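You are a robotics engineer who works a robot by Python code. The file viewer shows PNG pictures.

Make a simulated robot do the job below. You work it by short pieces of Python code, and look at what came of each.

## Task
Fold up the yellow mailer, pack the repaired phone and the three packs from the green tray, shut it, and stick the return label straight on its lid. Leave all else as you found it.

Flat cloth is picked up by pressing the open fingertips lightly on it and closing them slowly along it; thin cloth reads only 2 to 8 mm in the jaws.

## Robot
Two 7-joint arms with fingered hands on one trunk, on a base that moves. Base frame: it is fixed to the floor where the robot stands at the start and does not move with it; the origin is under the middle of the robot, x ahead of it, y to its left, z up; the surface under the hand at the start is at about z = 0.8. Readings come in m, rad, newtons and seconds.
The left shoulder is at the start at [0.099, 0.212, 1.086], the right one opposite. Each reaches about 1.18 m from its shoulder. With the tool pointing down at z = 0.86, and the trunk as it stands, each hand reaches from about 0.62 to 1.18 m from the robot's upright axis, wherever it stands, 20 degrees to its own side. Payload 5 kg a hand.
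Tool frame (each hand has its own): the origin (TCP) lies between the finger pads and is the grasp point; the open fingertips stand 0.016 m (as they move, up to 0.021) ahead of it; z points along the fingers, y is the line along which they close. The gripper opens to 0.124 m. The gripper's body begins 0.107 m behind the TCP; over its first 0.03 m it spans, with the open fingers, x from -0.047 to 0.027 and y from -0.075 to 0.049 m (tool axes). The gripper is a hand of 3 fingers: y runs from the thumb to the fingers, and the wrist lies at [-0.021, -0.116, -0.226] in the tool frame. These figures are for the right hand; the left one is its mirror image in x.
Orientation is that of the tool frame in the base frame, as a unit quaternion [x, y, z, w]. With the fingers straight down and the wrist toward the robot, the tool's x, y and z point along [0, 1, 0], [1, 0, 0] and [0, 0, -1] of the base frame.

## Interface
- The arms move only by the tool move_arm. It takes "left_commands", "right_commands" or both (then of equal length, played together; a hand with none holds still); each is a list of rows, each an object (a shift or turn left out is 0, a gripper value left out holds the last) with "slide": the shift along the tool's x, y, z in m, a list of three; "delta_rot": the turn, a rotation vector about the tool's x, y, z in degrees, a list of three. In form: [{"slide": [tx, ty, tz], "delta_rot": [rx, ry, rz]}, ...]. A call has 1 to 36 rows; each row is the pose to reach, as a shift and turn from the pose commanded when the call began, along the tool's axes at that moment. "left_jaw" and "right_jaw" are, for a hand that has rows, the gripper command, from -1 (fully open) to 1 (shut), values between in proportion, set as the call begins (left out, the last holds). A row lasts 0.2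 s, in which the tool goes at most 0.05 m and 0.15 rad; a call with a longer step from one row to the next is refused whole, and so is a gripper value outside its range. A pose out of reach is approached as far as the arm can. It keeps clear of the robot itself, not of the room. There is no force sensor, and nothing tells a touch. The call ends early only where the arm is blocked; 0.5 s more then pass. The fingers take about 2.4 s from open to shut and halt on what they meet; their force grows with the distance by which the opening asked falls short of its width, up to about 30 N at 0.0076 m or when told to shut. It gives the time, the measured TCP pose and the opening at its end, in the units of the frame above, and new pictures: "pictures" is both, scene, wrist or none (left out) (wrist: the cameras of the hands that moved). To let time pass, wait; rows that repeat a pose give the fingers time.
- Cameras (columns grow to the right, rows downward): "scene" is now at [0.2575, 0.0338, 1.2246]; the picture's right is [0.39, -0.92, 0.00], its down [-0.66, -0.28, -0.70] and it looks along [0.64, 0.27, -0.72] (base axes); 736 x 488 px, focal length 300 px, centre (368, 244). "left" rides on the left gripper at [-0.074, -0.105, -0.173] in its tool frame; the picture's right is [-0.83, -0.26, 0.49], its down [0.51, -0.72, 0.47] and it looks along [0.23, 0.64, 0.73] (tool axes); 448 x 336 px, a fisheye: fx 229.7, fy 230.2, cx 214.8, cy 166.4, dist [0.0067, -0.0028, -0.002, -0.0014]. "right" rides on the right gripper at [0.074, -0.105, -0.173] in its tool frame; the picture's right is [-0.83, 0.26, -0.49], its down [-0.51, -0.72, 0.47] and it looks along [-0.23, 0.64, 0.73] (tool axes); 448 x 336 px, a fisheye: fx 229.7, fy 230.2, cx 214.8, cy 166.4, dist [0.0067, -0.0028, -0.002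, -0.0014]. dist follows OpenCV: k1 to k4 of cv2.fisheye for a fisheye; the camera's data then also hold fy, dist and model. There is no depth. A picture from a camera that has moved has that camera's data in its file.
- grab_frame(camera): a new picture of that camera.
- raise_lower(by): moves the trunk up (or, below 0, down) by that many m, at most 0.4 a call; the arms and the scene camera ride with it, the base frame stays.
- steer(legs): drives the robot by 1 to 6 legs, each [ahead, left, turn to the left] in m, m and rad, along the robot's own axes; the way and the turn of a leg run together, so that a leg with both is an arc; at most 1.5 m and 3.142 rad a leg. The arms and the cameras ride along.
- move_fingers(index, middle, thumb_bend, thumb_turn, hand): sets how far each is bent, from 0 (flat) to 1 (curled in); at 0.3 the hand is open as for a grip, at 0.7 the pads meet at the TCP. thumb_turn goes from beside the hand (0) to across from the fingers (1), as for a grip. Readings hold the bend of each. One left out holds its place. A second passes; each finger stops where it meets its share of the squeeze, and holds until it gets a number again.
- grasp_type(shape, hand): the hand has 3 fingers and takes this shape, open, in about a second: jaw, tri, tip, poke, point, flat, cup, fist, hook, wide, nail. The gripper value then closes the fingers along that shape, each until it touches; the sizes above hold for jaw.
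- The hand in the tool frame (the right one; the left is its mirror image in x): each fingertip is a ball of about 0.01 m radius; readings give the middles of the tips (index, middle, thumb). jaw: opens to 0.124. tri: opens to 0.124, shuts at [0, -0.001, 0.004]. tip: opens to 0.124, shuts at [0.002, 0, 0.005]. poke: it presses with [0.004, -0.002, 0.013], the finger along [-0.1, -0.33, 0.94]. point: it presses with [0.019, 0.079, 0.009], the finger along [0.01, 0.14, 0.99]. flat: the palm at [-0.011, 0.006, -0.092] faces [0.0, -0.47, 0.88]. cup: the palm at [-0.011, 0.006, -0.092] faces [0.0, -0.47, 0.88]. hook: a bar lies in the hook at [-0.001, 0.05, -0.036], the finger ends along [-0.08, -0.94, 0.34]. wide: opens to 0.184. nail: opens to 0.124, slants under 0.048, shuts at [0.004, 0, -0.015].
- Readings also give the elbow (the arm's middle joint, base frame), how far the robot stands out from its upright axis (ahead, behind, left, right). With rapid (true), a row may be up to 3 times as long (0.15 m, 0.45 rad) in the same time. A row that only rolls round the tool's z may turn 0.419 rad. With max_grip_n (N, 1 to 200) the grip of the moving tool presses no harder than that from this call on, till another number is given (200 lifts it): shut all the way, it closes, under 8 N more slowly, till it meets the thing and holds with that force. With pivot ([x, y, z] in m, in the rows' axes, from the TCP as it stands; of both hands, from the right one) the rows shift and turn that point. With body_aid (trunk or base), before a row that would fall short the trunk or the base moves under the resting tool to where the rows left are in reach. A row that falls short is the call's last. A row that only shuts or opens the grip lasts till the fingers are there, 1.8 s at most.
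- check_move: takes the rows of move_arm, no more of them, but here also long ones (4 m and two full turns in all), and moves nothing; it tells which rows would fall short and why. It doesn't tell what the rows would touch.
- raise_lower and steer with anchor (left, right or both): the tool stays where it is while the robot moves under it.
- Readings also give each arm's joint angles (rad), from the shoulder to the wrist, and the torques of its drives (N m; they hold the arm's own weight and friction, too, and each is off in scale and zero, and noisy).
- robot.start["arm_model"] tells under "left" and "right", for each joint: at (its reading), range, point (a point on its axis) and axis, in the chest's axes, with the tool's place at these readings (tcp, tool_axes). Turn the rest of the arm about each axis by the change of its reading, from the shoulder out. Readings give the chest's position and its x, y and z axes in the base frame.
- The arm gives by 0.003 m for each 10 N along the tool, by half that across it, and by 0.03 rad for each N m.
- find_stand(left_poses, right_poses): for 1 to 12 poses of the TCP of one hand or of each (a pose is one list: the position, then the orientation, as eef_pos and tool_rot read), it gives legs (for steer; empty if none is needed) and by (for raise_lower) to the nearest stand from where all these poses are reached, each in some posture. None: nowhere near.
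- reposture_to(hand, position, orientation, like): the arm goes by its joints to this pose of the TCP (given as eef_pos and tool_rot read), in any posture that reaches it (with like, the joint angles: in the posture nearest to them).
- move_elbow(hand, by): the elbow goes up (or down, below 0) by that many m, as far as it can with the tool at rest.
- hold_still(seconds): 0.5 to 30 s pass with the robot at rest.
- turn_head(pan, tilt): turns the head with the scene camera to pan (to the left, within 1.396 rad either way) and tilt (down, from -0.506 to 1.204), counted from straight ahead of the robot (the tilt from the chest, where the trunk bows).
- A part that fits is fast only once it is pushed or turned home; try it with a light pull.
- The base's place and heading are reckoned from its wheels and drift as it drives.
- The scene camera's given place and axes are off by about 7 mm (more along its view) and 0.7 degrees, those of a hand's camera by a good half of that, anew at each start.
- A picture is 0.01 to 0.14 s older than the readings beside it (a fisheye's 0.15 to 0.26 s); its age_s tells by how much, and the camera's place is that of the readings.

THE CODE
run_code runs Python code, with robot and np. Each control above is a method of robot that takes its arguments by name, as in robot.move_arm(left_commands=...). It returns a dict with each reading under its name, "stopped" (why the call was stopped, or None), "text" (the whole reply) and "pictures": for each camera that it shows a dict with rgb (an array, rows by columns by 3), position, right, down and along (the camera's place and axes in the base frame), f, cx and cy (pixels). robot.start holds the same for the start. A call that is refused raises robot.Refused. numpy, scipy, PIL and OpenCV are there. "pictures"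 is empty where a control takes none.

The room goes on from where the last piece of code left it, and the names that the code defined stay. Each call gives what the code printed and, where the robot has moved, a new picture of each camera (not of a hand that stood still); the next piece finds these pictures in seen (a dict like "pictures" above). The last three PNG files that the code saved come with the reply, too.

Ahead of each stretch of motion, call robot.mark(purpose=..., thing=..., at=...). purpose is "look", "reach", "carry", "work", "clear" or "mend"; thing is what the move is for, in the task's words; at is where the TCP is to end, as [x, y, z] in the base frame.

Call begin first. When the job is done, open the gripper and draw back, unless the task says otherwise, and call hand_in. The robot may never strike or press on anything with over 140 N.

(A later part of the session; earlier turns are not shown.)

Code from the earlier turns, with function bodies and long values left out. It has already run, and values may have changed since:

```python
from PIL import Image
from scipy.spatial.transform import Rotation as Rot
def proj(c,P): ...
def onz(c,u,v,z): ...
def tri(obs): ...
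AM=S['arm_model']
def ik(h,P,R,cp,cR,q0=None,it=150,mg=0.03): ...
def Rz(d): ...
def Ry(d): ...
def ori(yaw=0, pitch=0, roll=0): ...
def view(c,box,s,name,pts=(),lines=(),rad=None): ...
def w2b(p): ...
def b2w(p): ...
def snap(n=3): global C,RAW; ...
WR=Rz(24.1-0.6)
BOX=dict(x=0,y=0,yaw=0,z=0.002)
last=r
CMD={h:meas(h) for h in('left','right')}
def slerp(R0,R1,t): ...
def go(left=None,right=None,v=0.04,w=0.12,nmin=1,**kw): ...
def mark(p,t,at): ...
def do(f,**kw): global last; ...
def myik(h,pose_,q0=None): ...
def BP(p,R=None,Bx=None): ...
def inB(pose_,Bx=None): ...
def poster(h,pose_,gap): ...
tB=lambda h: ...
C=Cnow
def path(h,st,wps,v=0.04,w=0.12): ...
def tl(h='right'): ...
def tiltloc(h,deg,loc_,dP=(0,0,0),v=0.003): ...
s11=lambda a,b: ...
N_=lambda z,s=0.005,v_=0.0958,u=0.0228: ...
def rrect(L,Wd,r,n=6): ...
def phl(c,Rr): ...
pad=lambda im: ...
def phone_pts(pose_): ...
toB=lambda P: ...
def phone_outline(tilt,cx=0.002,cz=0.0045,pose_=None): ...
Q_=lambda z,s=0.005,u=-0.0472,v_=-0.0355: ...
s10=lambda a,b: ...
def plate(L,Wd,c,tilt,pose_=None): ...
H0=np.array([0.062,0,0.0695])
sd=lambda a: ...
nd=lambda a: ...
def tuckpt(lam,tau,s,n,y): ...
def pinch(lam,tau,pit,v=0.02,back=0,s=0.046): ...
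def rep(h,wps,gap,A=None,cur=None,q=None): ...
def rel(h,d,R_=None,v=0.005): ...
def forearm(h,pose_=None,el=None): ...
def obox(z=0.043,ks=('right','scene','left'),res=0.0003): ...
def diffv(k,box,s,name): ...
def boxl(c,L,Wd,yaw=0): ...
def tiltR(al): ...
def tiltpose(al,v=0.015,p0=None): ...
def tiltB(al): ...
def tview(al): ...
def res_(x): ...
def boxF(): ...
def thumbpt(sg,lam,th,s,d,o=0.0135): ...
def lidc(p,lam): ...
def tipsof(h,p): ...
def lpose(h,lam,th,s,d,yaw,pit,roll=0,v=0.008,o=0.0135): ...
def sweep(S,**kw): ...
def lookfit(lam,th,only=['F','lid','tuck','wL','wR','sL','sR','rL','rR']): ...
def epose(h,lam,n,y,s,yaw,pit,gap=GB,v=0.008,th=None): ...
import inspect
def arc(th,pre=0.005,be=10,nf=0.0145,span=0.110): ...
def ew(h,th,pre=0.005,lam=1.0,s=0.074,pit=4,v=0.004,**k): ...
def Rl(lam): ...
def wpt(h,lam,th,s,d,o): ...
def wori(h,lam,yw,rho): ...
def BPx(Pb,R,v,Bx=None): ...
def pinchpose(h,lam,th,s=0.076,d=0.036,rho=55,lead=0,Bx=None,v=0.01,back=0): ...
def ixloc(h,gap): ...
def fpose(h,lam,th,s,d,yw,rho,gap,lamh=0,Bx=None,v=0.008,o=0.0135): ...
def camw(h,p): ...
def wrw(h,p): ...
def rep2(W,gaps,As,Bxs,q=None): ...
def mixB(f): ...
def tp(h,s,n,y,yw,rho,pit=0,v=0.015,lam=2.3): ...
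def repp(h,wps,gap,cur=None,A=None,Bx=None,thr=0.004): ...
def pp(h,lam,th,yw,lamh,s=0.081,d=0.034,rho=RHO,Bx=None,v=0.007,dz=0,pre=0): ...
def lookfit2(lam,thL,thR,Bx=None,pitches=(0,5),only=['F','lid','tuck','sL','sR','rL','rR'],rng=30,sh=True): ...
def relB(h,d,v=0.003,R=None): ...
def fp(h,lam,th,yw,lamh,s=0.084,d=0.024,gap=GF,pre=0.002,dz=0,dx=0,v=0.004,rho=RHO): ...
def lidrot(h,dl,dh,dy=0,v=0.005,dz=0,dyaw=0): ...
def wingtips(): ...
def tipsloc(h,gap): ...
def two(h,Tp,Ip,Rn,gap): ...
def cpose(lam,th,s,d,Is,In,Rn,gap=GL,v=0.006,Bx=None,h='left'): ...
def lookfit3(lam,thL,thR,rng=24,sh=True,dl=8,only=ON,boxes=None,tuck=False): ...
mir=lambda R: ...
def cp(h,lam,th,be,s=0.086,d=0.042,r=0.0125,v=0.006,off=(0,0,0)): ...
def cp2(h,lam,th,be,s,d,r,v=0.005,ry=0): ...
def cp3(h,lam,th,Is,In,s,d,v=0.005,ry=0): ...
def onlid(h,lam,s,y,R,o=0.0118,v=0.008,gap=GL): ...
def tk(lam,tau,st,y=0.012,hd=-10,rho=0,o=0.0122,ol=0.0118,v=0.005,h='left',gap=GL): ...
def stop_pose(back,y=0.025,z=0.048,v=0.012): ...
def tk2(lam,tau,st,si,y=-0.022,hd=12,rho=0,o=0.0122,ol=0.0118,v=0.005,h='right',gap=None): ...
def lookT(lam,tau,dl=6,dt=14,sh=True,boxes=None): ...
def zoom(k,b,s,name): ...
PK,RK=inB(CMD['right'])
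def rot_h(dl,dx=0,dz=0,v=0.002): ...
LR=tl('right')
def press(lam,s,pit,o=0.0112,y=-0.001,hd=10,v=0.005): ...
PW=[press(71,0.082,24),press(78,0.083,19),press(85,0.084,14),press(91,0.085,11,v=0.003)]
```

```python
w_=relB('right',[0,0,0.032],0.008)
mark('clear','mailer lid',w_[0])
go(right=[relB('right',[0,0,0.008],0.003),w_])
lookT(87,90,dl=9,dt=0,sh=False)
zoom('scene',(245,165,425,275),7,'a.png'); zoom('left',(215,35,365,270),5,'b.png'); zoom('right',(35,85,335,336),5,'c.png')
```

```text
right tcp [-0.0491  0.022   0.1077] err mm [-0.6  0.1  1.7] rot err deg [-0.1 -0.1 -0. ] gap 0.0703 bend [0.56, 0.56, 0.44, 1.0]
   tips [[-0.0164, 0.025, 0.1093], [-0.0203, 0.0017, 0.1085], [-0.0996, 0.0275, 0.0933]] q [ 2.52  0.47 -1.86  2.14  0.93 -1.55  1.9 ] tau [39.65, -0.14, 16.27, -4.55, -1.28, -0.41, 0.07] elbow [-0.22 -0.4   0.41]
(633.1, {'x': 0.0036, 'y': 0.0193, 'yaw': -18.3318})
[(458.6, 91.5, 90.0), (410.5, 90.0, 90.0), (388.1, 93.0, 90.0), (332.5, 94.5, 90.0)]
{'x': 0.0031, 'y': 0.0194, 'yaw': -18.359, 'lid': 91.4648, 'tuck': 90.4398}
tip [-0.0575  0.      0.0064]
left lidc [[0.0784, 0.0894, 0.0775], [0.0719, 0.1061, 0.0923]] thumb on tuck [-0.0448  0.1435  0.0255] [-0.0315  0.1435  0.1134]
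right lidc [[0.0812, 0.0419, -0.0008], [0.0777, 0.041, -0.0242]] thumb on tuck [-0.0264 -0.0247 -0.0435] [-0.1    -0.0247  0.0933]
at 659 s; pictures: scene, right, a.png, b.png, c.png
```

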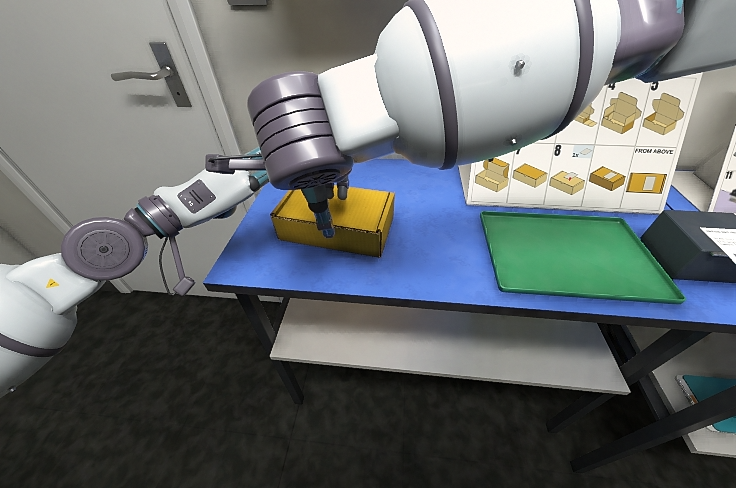

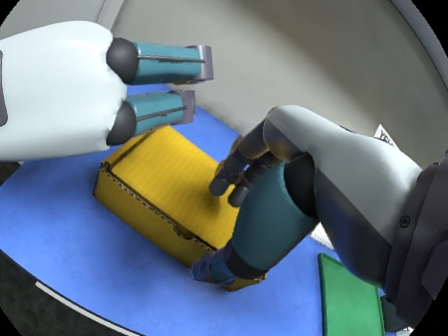

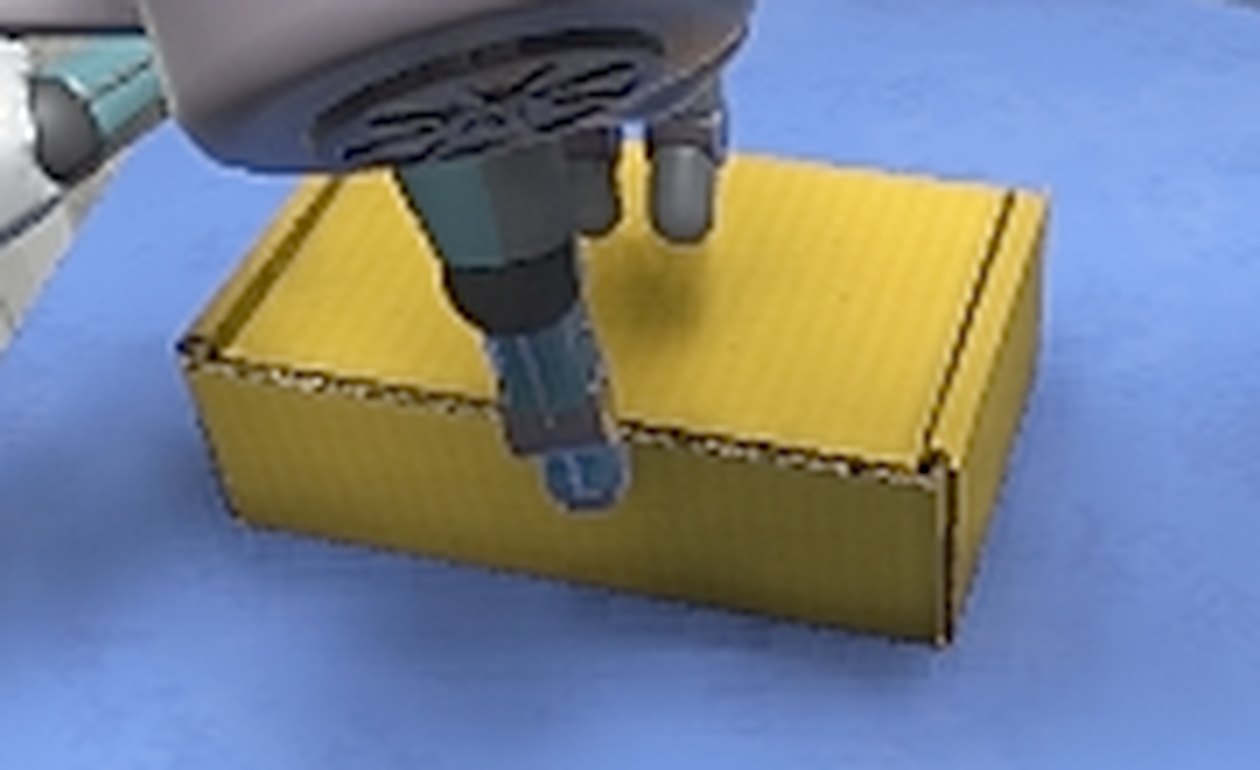

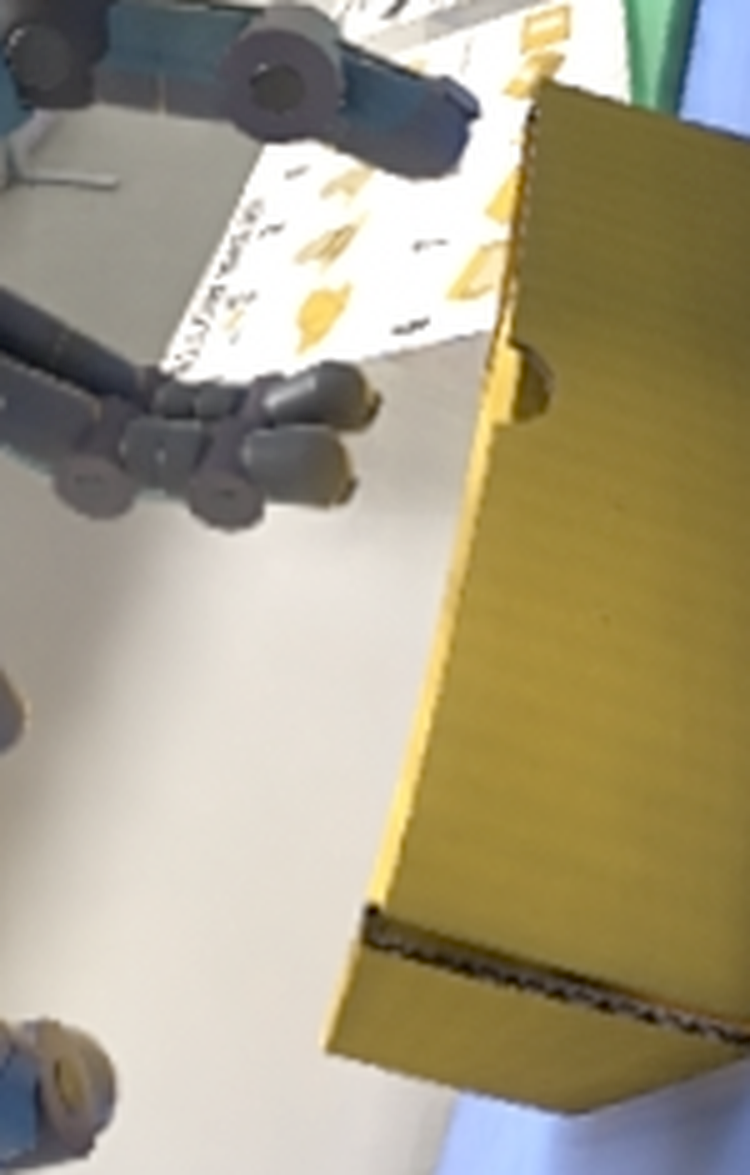

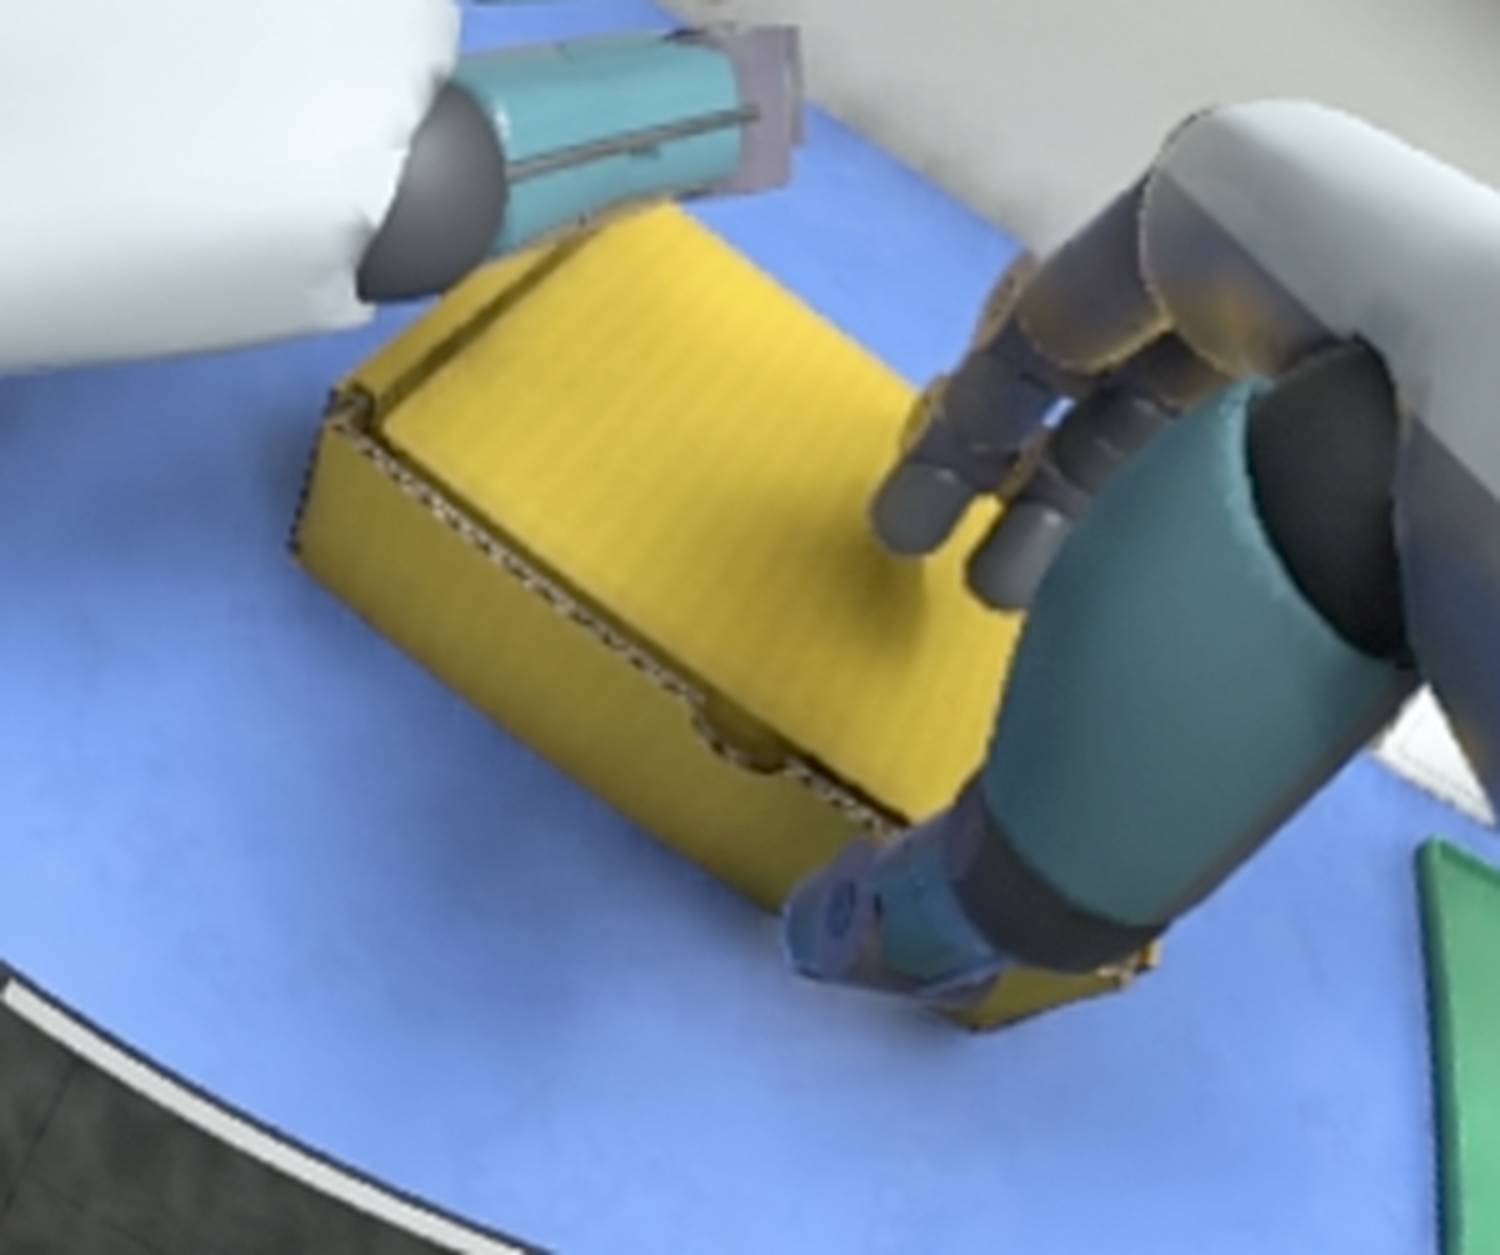

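```python
snap(8)
zoom('scene',(545,135,680,210),11,'a.png')
robot.mark(purpose='look',thing='return label',at=[round(float(z),3) for z in w2b(CMD['right'][0])])
do('turn_head',pan=-0.55,tilt=0.80)
snap(8)
LABW=np.array([[-0.138,-0.616,0.0775],[-0.149,-0.676,0.0775],[-0.237,-0.658,0.0775],[-0.226,-0.599,0.0775]])
uv=proj(C['scene'],LABW); print(uv.round(1))
c0=uv.mean(0).astype(int)
view(C['scene'],(c0[0]-90,c0[1]-65,c0[0]+70,c0[1]+65),9,'b.png',pts=LABW)
Image.fromarray(np.asarray(C['scene']['rgb']).astype(np.uint8)).resize((1472,976),Image.LANCZOS).save('c.png')
```

```text
[[509.4 167.3]
 [531.9 162.1]
 [561.9 183.3]
 [538.2 189.3]]
at 661 s; pictures: scene, a.png, b.png, c.png
```

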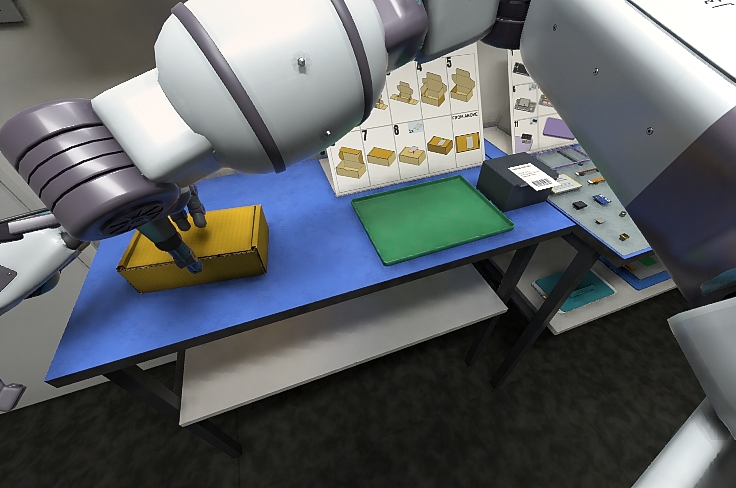

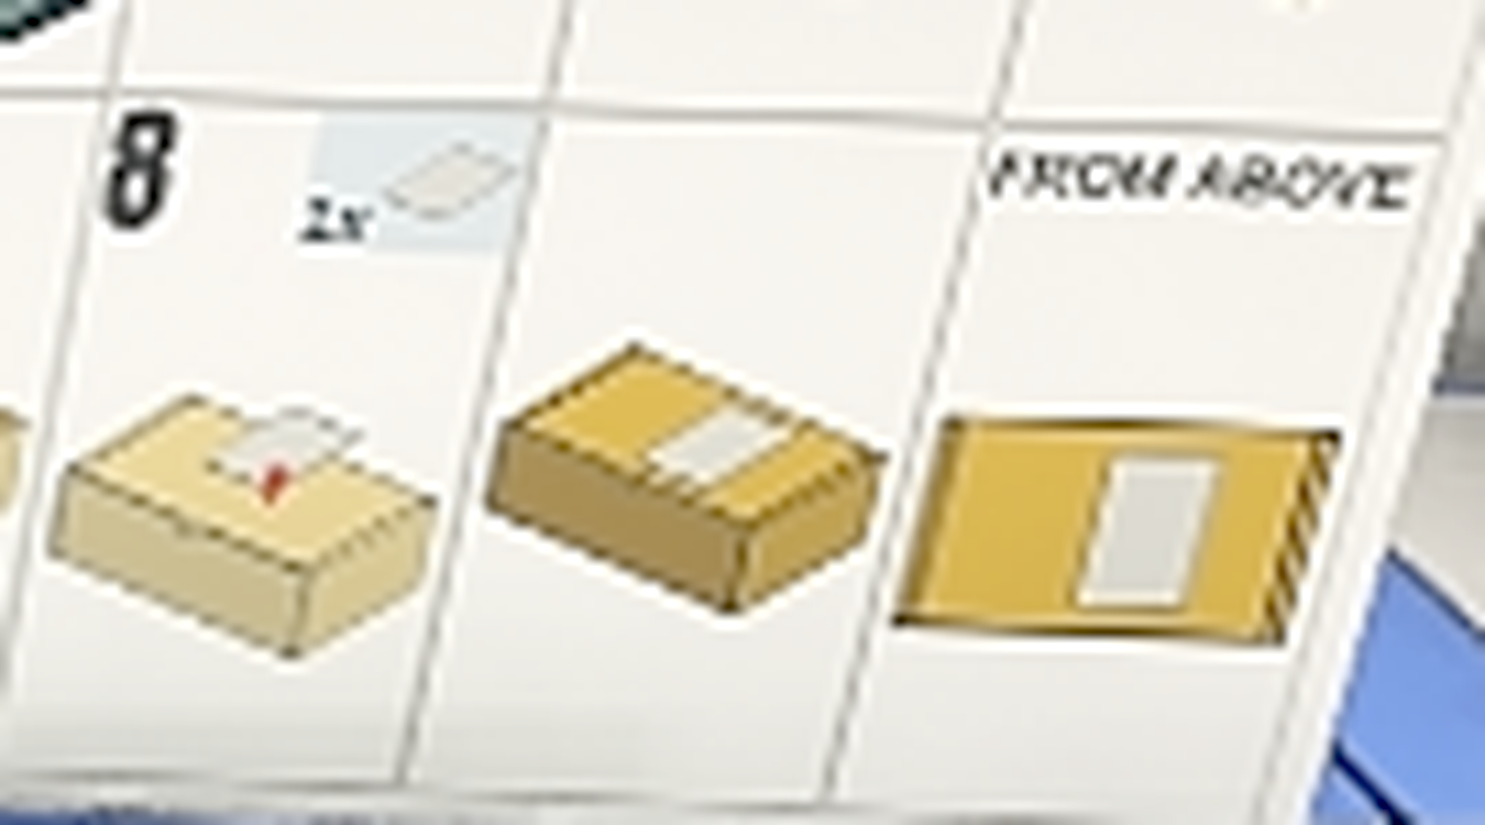

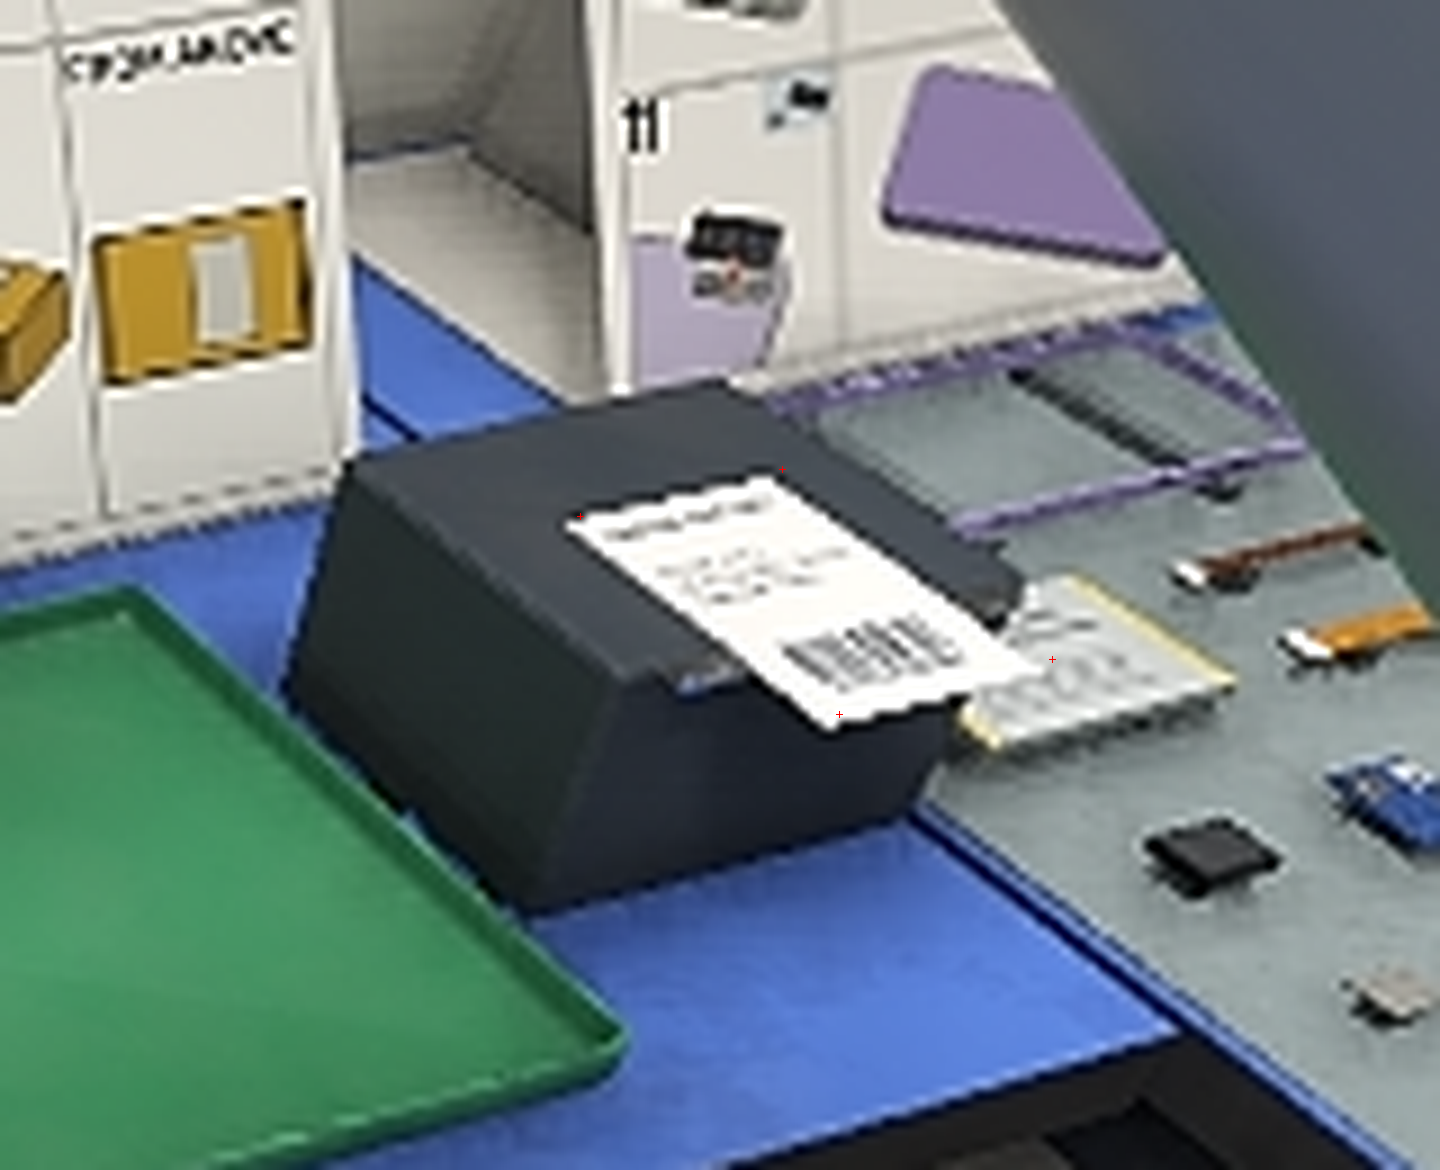

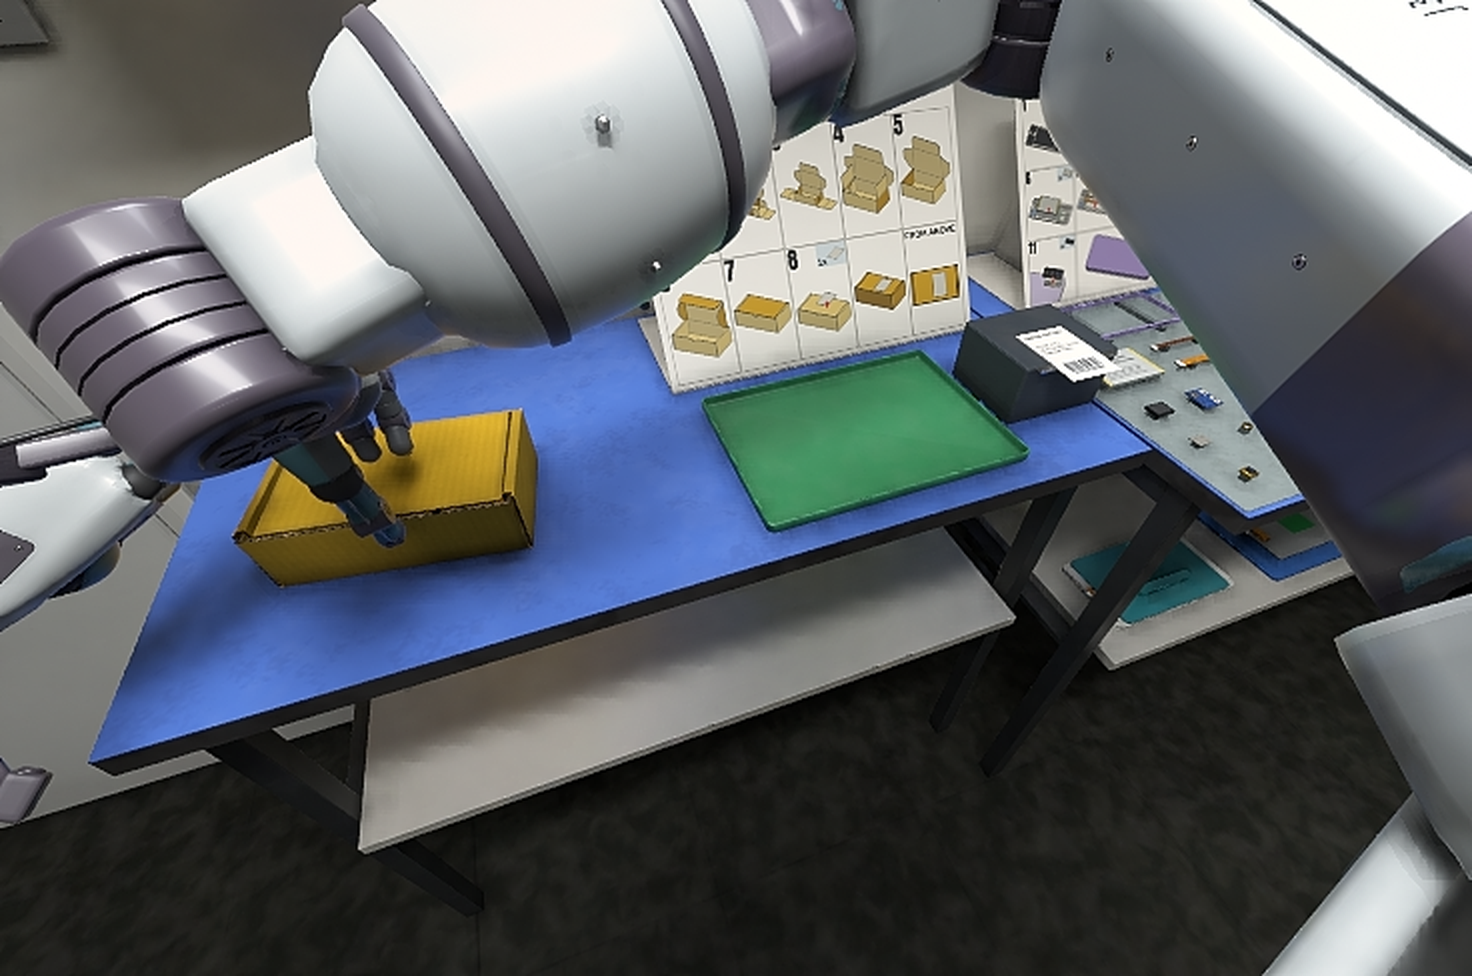

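```python
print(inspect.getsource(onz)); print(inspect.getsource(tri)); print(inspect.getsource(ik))
c=C['scene']; o_=np.array([c0[0]-90,c0[1]-65])
px=lambda u,v:o_+np.array([u,v])/9.
for nm,(u,v),z in (('labBL',(563,524),.0775),('labBR',(768,476),.0775),('labFR',(1042,668),.0775),('labFL',(833,729),.0775),('prFLtop',(622,678),.075),('prFRtop',(1025,585),.075),('prBLtop',(348,462),.075),('prBRtop',(725,380),.075),('prFLbot',(530,912),0),('prFRbot',(908,818),0),('prBLbot',(283,695),0),('lipL',(678,692),.075),('benchFR',(1178,1032),0),('trayFR',(625,1045),0.012)):
    print(nm,np.round(onz(c,px(u,v),z),4))
for nm,(u,v) in (('obench FL',(1247/2,517/2)),('obench F2',(1303/2,499/2)),('obench L',(1150/2,449/2))): print(nm,np.round(onz(c,np.array([u,v]),0.0),3))
print(b2w(last['chest position']))
```

```text
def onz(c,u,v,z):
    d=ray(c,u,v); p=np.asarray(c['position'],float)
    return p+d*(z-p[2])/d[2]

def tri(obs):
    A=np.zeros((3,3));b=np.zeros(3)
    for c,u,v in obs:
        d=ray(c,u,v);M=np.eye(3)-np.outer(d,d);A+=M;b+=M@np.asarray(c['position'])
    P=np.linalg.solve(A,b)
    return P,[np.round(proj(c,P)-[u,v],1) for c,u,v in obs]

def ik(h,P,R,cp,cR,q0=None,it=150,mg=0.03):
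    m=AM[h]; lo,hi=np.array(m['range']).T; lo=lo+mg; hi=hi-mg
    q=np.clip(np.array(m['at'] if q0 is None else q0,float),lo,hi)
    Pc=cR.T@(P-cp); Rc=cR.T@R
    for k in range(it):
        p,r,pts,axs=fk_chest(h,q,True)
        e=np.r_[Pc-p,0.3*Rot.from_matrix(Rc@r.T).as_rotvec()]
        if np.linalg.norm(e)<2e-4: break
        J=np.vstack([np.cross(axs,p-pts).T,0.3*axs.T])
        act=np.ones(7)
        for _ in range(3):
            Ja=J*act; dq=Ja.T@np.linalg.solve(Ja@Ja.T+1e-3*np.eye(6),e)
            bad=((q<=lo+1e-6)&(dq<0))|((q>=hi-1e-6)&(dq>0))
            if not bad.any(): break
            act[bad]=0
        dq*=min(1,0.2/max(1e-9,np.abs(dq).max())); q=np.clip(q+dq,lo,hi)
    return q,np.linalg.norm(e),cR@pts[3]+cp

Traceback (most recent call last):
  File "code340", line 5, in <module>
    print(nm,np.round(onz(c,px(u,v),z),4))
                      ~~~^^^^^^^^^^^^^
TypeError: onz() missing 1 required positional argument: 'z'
at 661 s; pictures: none, as the robot has not moved
```

```python
CS1=C['scene']
for nm,(u,v),z in (('labBL',(563,524),.0775),('labBR',(768,476),.0775),('labFR',(1042,668),.0775),('labFL',(833,729),.0775),('prFLtop',(622,678),.075),('prFRtop',(1025,585),.075),('prBLtop',(348,462),.075),('prBRtop',(725,380),.075),('prFLbot',(530,912),0),('prFRbot',(908,818),0),('prBLbot',(283,695),0),('lipL',(678,692),.075),('benchFR',(1178,1032),0),('trayFR',(625,1045),0.012)):
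    print(nm,np.round(onz(c,*px(u,v),z),4))
for nm,(u,v) in (('obench FL',(1247/2,517/2)),('obench F2',(1303/2,499/2)),('obench L',(1150/2,449/2))): print(nm,np.round(onz(c,u,v,0.0),3))
print(b2w(last['chest position']))
cp_=np.array(last['chest position']); cR_=np.array(last['chest axes']).T
def allik(h,p,n=60,seed=0):
    rg=np.random.default_rng(seed); lo,hi=np.array(AM[h]['range']).T; out=[]
    for i in range(n):
        q,e,el=ik(h,w2b(p[0]),WR@p[1],cp_,cR_,rg.uniform(lo,hi),it=120)
        if e<0.001: out.append((round(float(np.min(np.minimum(q-lo,hi-q))),2),q.round(2),b2w(el).round(2)))
    return sorted(out,key=lambda r:-r[0])
def lab_ori(yaw,down,up=True):
    z=Rz(yaw)@Ry(down)@[1,0,0]; y=Rz(yaw)@Ry(down)@[0,0,1]*(1 if up else -1); return np.c_[np.cross(y,z),y,z]
Lf=np.array([-0.224,-0.628,0.0775])
for up in(True,False):
  for ty in(-30,0,30,55):
    pk=(Lf,lab_ori(-11+ty,0,up)); Rl_=Rz(BOX['yaw'])@Ry(20)
    pl_=(BP([-0.033,-0.015,0.10])[0],Rl_@lab_ori(ty,0,up))
    a=allik('right',pk,25); b=allik('right',pl_,25)
    print('fingers up' if up else 'thumb up',ty,'wrist',wrw('right',pk).round(2),wrw('right',pl_).round(2))
    print('    pick',len(a),a[:2]); print('    place',len(b),b[:2])
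```

```text
labBL [-0.1385 -0.6096  0.0775]
labBR [-0.1493 -0.6703  0.0775]
labFR [-0.238  -0.6529  0.0775]
labFL [-0.2291 -0.5929  0.0775]
prFLtop [-0.1892 -0.5729  0.075 ]
prFRtop [-0.2121 -0.6846  0.075 ]
prBLtop [-0.0869 -0.5908  0.075 ]
prBRtop [-0.1083 -0.7056  0.075 ]
prFLbot [-0.1844 -0.5807  0.    ]
prFRbot [-0.2079 -0.6938  0.    ]
prBLbot [-0.083  -0.5966  0.    ]
lipL [-0.1996 -0.5792  0.075 ]
benchFR [-0.2954 -0.6759  0.    ]
trayFR [-0.2383 -0.5469  0.012 ]
obench FL [-0.402 -0.663  0.   ]
obench F2 [-0.416 -0.733  0.   ]
obench L [-0.294 -0.675  0.   ]
[-0.6666 -0.0099  0.2961]
fingers up -30 wrist [-0.41 -0.5  -0.04] [-0.22  0.18  0.06]
    pick 12 [(0.32, array([-0.11,  0.78,  0.35,  2.19,  1.6 ,  1.13, -1.1 ]), array([-0.84, -0.57,  0.02])), (0.32, array([-0.28,  1.1 ,  0.29,  2.19,  1.75,  1.48, -1.07]), array([-0.79, -0.65,  0.13]))]
    place 8 [(0.03, array([ 0.78, -0.37, -0.59,  1.82, -1.98, -1.16,  0.9 ]), array([-0.56, -0.03, -0.15])), (0.03, array([ 0.78, -0.37, -0.59,  1.82,  1.16,  1.16, -2.24]), array([-0.56, -0.03, -0.15]))]
fingers up 0 wrist [-0.45 -0.61 -0.04] [-0.28  0.08  0.07]
    pick 14 [(0.46, array([-0.45,  0.96,  0.57,  2.05,  1.31,  1.05, -0.34]), array([-0.86, -0.63,  0.13])), (0.41, array([-0.74,  1.17,  0.65,  2.05,  1.48,  1.32, -0.4 ]), array([-0.8 , -0.67,  0.22]))]
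    place 6 [(0.25, array([ 0.71, -0.15, -0.62,  2.1 ,  1.67,  0.87, -2.22]), array([-0.58, -0.13, -0.18])), (0.19, array([ 1.48,  0.38, -1.38,  2.1 , -1.01, -1.82,  1.24]), array([-0.3 , -0.36, -0.01]))]
fingers up 30 wrist [-0.43 -0.72 -0.04] [-0.28 -0.04  0.05]
    pick 15 [(0.73, array([ 0.25,  0.46,  0.84,  1.79, -0.33,  0.92,  1.36]), array([-0.78, -0.46, -0.11])), (0.71, array([ 0.45,  0.31,  0.98,  1.79, -0.67,  1.05,  1.63]), array([-0.71, -0.4 , -0.16]))]
    place 11 [(0.29, array([ 0.65, -0.  , -0.44,  2.23,  2.33,  0.45, -2.31]), array([-0.61, -0.2 , -0.19])), (0.29, array([ 0.78,  0.22, -0.6 ,  2.23,  2.17,  0.67, -1.99]), array([-0.55, -0.3 , -0.18]))]
fingers up 55 wrist [-0.37 -0.8  -0.04] [-0.23 -0.13  0.03]
    pick 12 [(0.69, array([ 0.33,  0.66,  0.74,  1.52, -0.24,  1.32,  1.55]), array([-0.73, -0.54, -0.07])), (0.66, array([-0.06,  1.03,  0.52,  1.52,  0.36,  1.35,  1.06]), array([-0.77, -0.64,  0.09]))]
    place 16 [(0.35, array([ 0.77,  0.34, -0.46,  2.16,  2.49,  0.2 , -1.85]), array([-0.55, -0.36, -0.16])), (0.35, array([ 0.88,  0.51, -0.63,  2.16,  2.09,  0.37, -1.34]), array([-0.51, -0.43, -0.12]))]
thumb up -30 wrist [-0.38 -0.46  0.19] [-0.12  0.18  0.27]
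    pick 17 [(0.04, array([-0.26,  1.11,  0.8 ,  2.47, -2.74,  1.41,  1.28]), array([-0.77, -0.66,  0.15])), (0.04, array([-1.09,  1.27,  1.43,  2.47,  0.41, -1.27, -1.52]), array([-0.75, -0.69,  0.3 ]))]
    place 1 [(0.03, array([ 2.94, -0.21, -2.44,  1.69, -1.15,  1.2 ,  2.18]), array([-0.29, -0.1 ,  0.57]))]
thumb up 0 wrist [-0.44 -0.56  0.19] [-0.19  0.09  0.29]
    pick 18 [(0.13, array([-0.5 ,  0.91,  1.1 ,  2.38, -2.27,  0.84,  0.55]), array([-0.88, -0.62,  0.16])), (0.13, array([ 0.65,  2.34, -1.  ,  2.38, -0.67, -0.58, -0.37]), array([-0.63, -0.59,  0.59]))]
    place 2 [(0.03, array([ 1.98,  0.34, -1.34,  2.01, -2.27,  1.97,  1.78]), array([-0.19, -0.34,  0.19])), (0.03, array([ 2.94,  0.07, -2.32,  2.01, -1.66,  1.  ,  2.17]), array([-0.27, -0.22,  0.59]))]
thumb up 30 wrist [-0.44 -0.68  0.19] [-0.21 -0.03  0.28]
    pick 17 [(0.39, array([ 2.03,  2.14, -1.7 ,  2.13,  2.12, -0.46,  2.37]), array([-0.87, -0.65,  0.32])), (0.39, array([-0.54,  0.91,  1.19,  2.13, -1.38,  0.8 , -0.55]), array([-0.88, -0.62,  0.17]))]
    place 10 [(0.31, array([ 1.99,  0.61, -1.36,  2.2 , -2.24,  1.48,  1.44]), array([-0.24, -0.46,  0.21])), (0.15, array([ 1.49,  0.37, -0.81,  2.2 , -2.51,  1.86,  1.05]), array([-0.28, -0.37,  0.01]))]
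thumb up 55 wrist [-0.4  -0.77  0.19] [-0.18 -0.12  0.26]
    pick 15 [(0.65, array([-0.28,  0.98,  1.09,  1.86, -1.1 ,  1.24, -1.05]), array([-0.82, -0.64,  0.12])), (0.58, array([ 0.  ,  0.89,  1.02,  1.86, -1.25,  1.43, -0.97]), array([-0.79, -0.61,  0.05]))]
    place 11 [(0.3, array([ 2.18,  0.83, -1.6 ,  2.21, -2.04,  0.88,  1.05]), array([-0.29, -0.55,  0.27])), (0.3, array([ 1.83,  0.79, -1.2 ,  2.21, -2.07,  1.11,  0.91]), array([-0.3 , -0.53,  0.16]))]
at 661 s; pictures: none, as the robot has not moved
```

```python
def sim(h,wps,cur=None,q=None,v=0.02,w=0.1,pr=True):
    cur=cur or CMD[h]; lo,hi=np.array(AM[h]['range']).T
    for p in wps:
        worst=0; mg=9; q6=9; fa=9; po=9; top=0
        for x in path(h,cur,[p[:2]],v=v,w=w):
            q,e,el=myik(h,x,q); worst=max(worst,e); mg=min(mg,np.min(np.minimum(q-lo,hi-q))); q6=min(q6,abs(q[5])); po=min(po,poster(h,x,0.03)[1]); fa=min(fa,min(y[2] for y in forearm(h,x,el)))
        if pr: print(p[0].round(3),q.round(2),'e',worst,'mg %.2f |q6|min %.2f'%(mg,q6),'el',el,'wr',wrw(h,p).round(2),'po',po,'fa',fa)
        cur=p[:2]
    return cur,q
R0_=CMD['right'][1]; a7=np.array([-0.021,-0.116,-0.226]); a7=-a7/np.linalg.norm(a7)
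def labpath(ty,tilt=20):
    Rp=lab_ori(-11+ty,0,False); Rq=Rz(BOX['yaw'])@Ry(tilt)@lab_ori(ty,0,False)
    rv=Rot.from_matrix(R0_.T@Rp).as_rotvec(); return Rp,Rq,rv
for ty in(25,35):
    Rp,Rq,rv=labpath(ty); print('ty',ty,np.degrees(rv).round(0),a7.round(2))
    for sgn in(1,-1):
        an=np.linalg.norm(rv); rv2=rv if sgn>0 else rv/an*(an-2*np.pi)
        Ri=lambda f:R0_@Rot.from_rotvec(rv2*f).as_matrix()
        Ppre=Lf-0.06*Rp[:,2]
        wps=[(np.array([-0.07,-0.10,0.16]),Ri(0.18)),(np.array([-0.13,-0.28,0.17]),Ri(0.45)),(np.array([-0.22,-0.48,0.15]),Ri(0.75)),(Ppre+[0,0.02,0.02],Ri(0.97)),(Lf,Rp),(Lf+[-0.02,0.01,0.06],Rp),(np.array([-0.14,-0.33,0.16]),slerp(Rp,Rq,0.5)),(BP([-0.035,-0.015,0.14])[0],Rq),(BP([-0.035,-0.015,0.10])[0],Rq)]
        print(' sgn',sgn,np.degrees(rv2).round(0)); sim('right',wps)
```

```text
ty 25 [ 26. 104. 126.] [0.08 0.46 0.89]
 sgn 1 [ 26. 104. 126.]
[-0.07 -0.1   0.16] [ 2.53  0.86 -1.74  2.32  1.01 -1.49  2.16] e 0 mg 0.20 |q6|min 1.49 el [-0.32 -0.56  0.39] wr [-0.23 -0.12  0.36] po 0.215 fa 0.317
[-0.13 -0.28  0.17] [ 2.47  1.48 -1.66  2.48  1.11 -1.24  2.48] e 0 mg 0.03 |q6|min 1.24 el [-0.57 -0.69  0.3 ] wr [-0.3  -0.34  0.35] po 0.199 fa 0.353
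[-0.22 -0.48  0.15] [ 2.5   2.11 -1.74  2.43  1.44 -0.94  2.55] e 0.0057 mg 0.03 |q6|min 0.94 el [-0.85 -0.65  0.21] wr [-0.42 -0.54  0.29] po 0.213 fa 0.325
[-0.282 -0.623  0.098] [ 2.54  2.37 -1.85  2.24  1.72 -0.84  2.6 ] e 0 mg 0.10 |q6|min 0.84 el [-0.94 -0.59  0.17] wr [-0.5  -0.66  0.22] po 0.251 fa 0.297
[-0.224 -0.628  0.078] [ 2.57  2.24 -1.95  2.18  1.65 -0.74  2.76] e 0 mg 0.23 |q6|min 0.74 el [-0.89 -0.62  0.18] wr [-0.45 -0.66  0.19] po 0.199 fa 0.245
[-0.244 -0.618  0.138] [ 2.55  2.27 -1.79  2.24  1.69 -0.85  2.81] e 0 mg 0.19 |q6|min 0.77 el [-0.9  -0.61  0.18] wr [-0.47 -0.65  0.25] po 0.211 fa 0.26
[-0.14 -0.33  0.16] [ 0.51  2.54 -0.31  2.48  2.83  0.2   2.72] e 0.0307 mg 0.03 |q6|min 0.04 el [-0.56 -0.5   0.66] wr [-0.34 -0.36  0.31] po 0.221 fa 0.307
[-0.035  0.016  0.14 ] [-0.07  2.54  0.44  2.27  2.83  0.19  2.97] e 0.1744 mg 0.03 |q6|min 0.19 el [-0.36 -0.48  0.57] wr [-0.21 -0.01  0.32] po 0.209 fa 0.325
[-0.035  0.016  0.1  ] [-0.15  2.54  0.45  2.26  2.83  0.25  2.97] e 0.1735 mg 0.03 |q6|min 0.21 el [-0.34 -0.48  0.55] wr [-0.21 -0.01  0.28] po 0.309 fa 0.285
 sgn -1 [ -31. -122. -148.]
[-0.07 -0.1   0.16] [ 2.74  0.67 -1.99  2.3   0.91 -1.47  1.29] e 0 mg 0.21 |q6|min 1.47 el [-0.3  -0.49  0.47] wr [-0.24 -0.07  0.35] po 0.242 fa 0.316
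[-0.13 -0.28  0.17] [ 2.94  1.1  -2.22  2.48  0.78 -1.24  0.19] e 0.0407 mg 0.03 |q6|min 1.24 el [-0.45 -0.63  0.43] wr [-0.33 -0.23  0.32] po 0.217 fa 0.34
[-0.22 -0.48  0.15] [ 2.9   2.18 -2.05  2.48  1.27 -0.94 -2.14] e 0.0729 mg 0.03 |q6|min 0.94 el [-0.82 -0.63  0.11] wr [-0.45 -0.47  0.26] po 0.227 fa 0.324
[-0.282 -0.623  0.098] [ 1.04  2.35 -1.33  2.26  1.1   0.42 -2.56] e 0.0305 mg 0.03 |q6|min 0.20 el [-0.76 -0.59  0.57] wr [-0.51 -0.65  0.21] po 0.259 fa 0.298
[-0.224 -0.628  0.078] [ 1.01  2.23 -1.21  2.18  1.09  0.32 -2.61] e 0 mg 0.25 |q6|min 0.32 el [-0.73 -0.62  0.54] wr [-0.45 -0.66  0.19] po 0.199 fa 0.245
[-0.244 -0.618  0.138] [ 0.95  2.39 -1.18  2.24  1.06  0.41 -2.49] e 0.0001 mg 0.17 |q6|min 0.34 el [-0.73 -0.57  0.6 ] wr [-0.47 -0.65  0.25] po 0.211 fa 0.26
[-0.14 -0.33  0.16] [ 1.31  1.6  -0.58  2.48  1.2  -1.02 -2.27] e 0.0276 mg 0.03 |q6|min 0.04 el [-0.61 -0.7   0.3 ] wr [-0.34 -0.36  0.31] po 0.221 fa 0.307
[-0.035  0.016  0.14 ] [ 1.8   0.47 -1.05  2.19  0.83 -1.81 -1.8 ] e 0.0283 mg 0.03 |q6|min 1.14 el [-0.23 -0.4   0.13] wr [-0.21 -0.01  0.32] po 0.209 fa 0.13
[-0.035  0.016  0.1  ] [ 1.75  0.48 -1.09  2.19  0.76 -1.76 -1.8 ] e 0 mg 0.22 |q6|min 1.76 el [-0.24 -0.41  0.11] wr [-0.21 -0.01  0.28] po 0.309 fa 0.11
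ty 35 [ 36.  99. 120.] [0.08 0.46 0.89]
 sgn 1 [ 36.  99. 120.]
[-0.07 -0.1   0.16] [ 2.53  0.86 -1.73  2.3   1.05 -1.48  2.12] e 0 mg 0.22 |q6|min 1.48 el [-0.32 -0.56  0.39] wr [-0.22 -0.13  0.36] po 0.214 fa 0.318
[-0.13 -0.28  0.17] [ 2.49  1.48 -1.66  2.44  1.23 -1.23  2.34] e 0 mg 0.08 |q6|min 1.23 el [-0.56 -0.69  0.3 ] wr [-0.29 -0.35  0.36] po 0.198 fa 0.358
[-0.22 -0.48  0.15] [ 2.49  2.08 -1.72  2.35  1.63 -0.98  2.33] e 0 mg 0.07 |q6|min 0.98 el [-0.84 -0.66  0.22] wr [-0.41 -0.57  0.3 ] po 0.211 fa 0.323
[-0.279 -0.632  0.098] [ 2.54  2.31 -1.84  2.11  1.94 -0.94  2.31] e 0 mg 0.18 |q6|min 0.93 el [-0.92 -0.6   0.18] wr [-0.49 -0.71  0.22] po 0.248 fa 0.283
[-0.224 -0.628  0.078] [ 2.55  2.2  -1.93  2.08  1.91 -0.82  2.43] e 0 mg 0.29 |q6|min 0.82 el [-0.88 -0.63  0.19] wr [-0.44 -0.7   0.19] po 0.198 fa 0.235
[-0.244 -0.618  0.138] [ 2.53  2.23 -1.78  2.14  1.93 -0.92  2.52] e 0 mg 0.33 |q6|min 0.84 el [-0.89 -0.62  0.19] wr [-0.46 -0.69  0.25] po 0.21 fa 0.25
[-0.14 -0.33  0.16] [ 0.55  2.49 -0.36  2.48  2.42  0.15  2.97] e 0.0083 mg 0.03 |q6|min 0.01 el [-0.58 -0.52  0.65] wr [-0.34 -0.4   0.31] po 0.22 fa 0.298
[-0.035  0.016  0.14 ] [-0.07  2.54  0.47  2.24  2.83  0.12  2.96] e 0.1345 mg 0.03 |q6|min 0.12 el [-0.36 -0.48  0.57] wr [-0.21 -0.04  0.32] po 0.208 fa 0.318
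[-0.035  0.016  0.1  ] [-0.17  2.54  0.48  2.25  2.83  0.22  2.89] e 0.1342 mg 0.03 |q6|min 0.15 el [-0.33 -0.48  0.54] wr [-0.21 -0.04  0.28] po 0.309 fa 0.278
 sgn -1 [ -45. -125. -151.]
[-0.07 -0.1   0.16] [ 2.75  0.66 -2.01  2.33  0.86 -1.47  1.31] e 0 mg 0.19 |q6|min 1.47 el [-0.3  -0.49  0.48] wr [-0.25 -0.07  0.34] po 0.243 fa 0.315
[-0.13 -0.28  0.17] [ 2.94  1.16 -2.25  2.48  0.68 -1.14  0.13] e 0.0549 mg 0.03 |q6|min 1.14 el [-0.47 -0.65  0.41] wr [-0.35 -0.25  0.3 ] po 0.219 fa 0.329
[-0.22 -0.48  0.15] [ 2.84  2.24 -2.02  2.48  1.41 -0.82 -2.36] e 0.074 mg 0.03 |q6|min 0.79 el [-0.85 -0.62  0.11] wr [-0.45 -0.5   0.25] po 0.228 fa 0.312
[-0.279 -0.632  0.098] [ 0.89  2.33 -1.29  2.14  0.88  0.64 -2.43] e 0.0478 mg 0.03 |q6|min 0.45 el [-0.71 -0.59  0.58] wr [-0.5  -0.7   0.21] po 0.255 fa 0.283
[-0.224 -0.628  0.078] [ 0.84  2.24 -1.15  2.08  0.86  0.53 -2.46] e 0 mg 0.26 |q6|min 0.53 el [-0.68 -0.62  0.55] wr [-0.44 -0.7   0.19] po 0.198 fa 0.235
[-0.244 -0.618  0.138] [ 0.85  2.39 -1.16  2.14  0.85  0.6  -2.39] e 0 mg 0.18 |q6|min 0.55 el [-0.7  -0.57  0.61] wr [-0.46 -0.69  0.25] po 0.21 fa 0.25
[-0.14 -0.33  0.16] [ 0.75  2.12 -0.32  2.48  1.18 -0.33 -2.2 ] e 0.0083 mg 0.03 |q6|min 0.01 el [-0.64 -0.64  0.53] wr [-0.34 -0.4   0.31] po 0.22 fa 0.298
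[-0.035  0.016  0.14 ] [-0.48  2.54  1.15  2.22  1.11 -0.96 -1.5 ] e 0.0123 mg 0.03 |q6|min 0.40 el [-0.27 -0.46  0.45] wr [-0.21 -0.04  0.32] po 0.208 fa 0.318
[-0.035  0.016  0.1  ] [-0.57  2.54  1.15  2.22  1.01 -0.97 -1.47] e 0.0001 mg 0.03 |q6|min 0.96 el [-0.25 -0.46  0.42] wr [-0.21 -0.04  0.28] po 0.309 fa 0.278
at 661 s; pictures: none, as the robot has not moved
```

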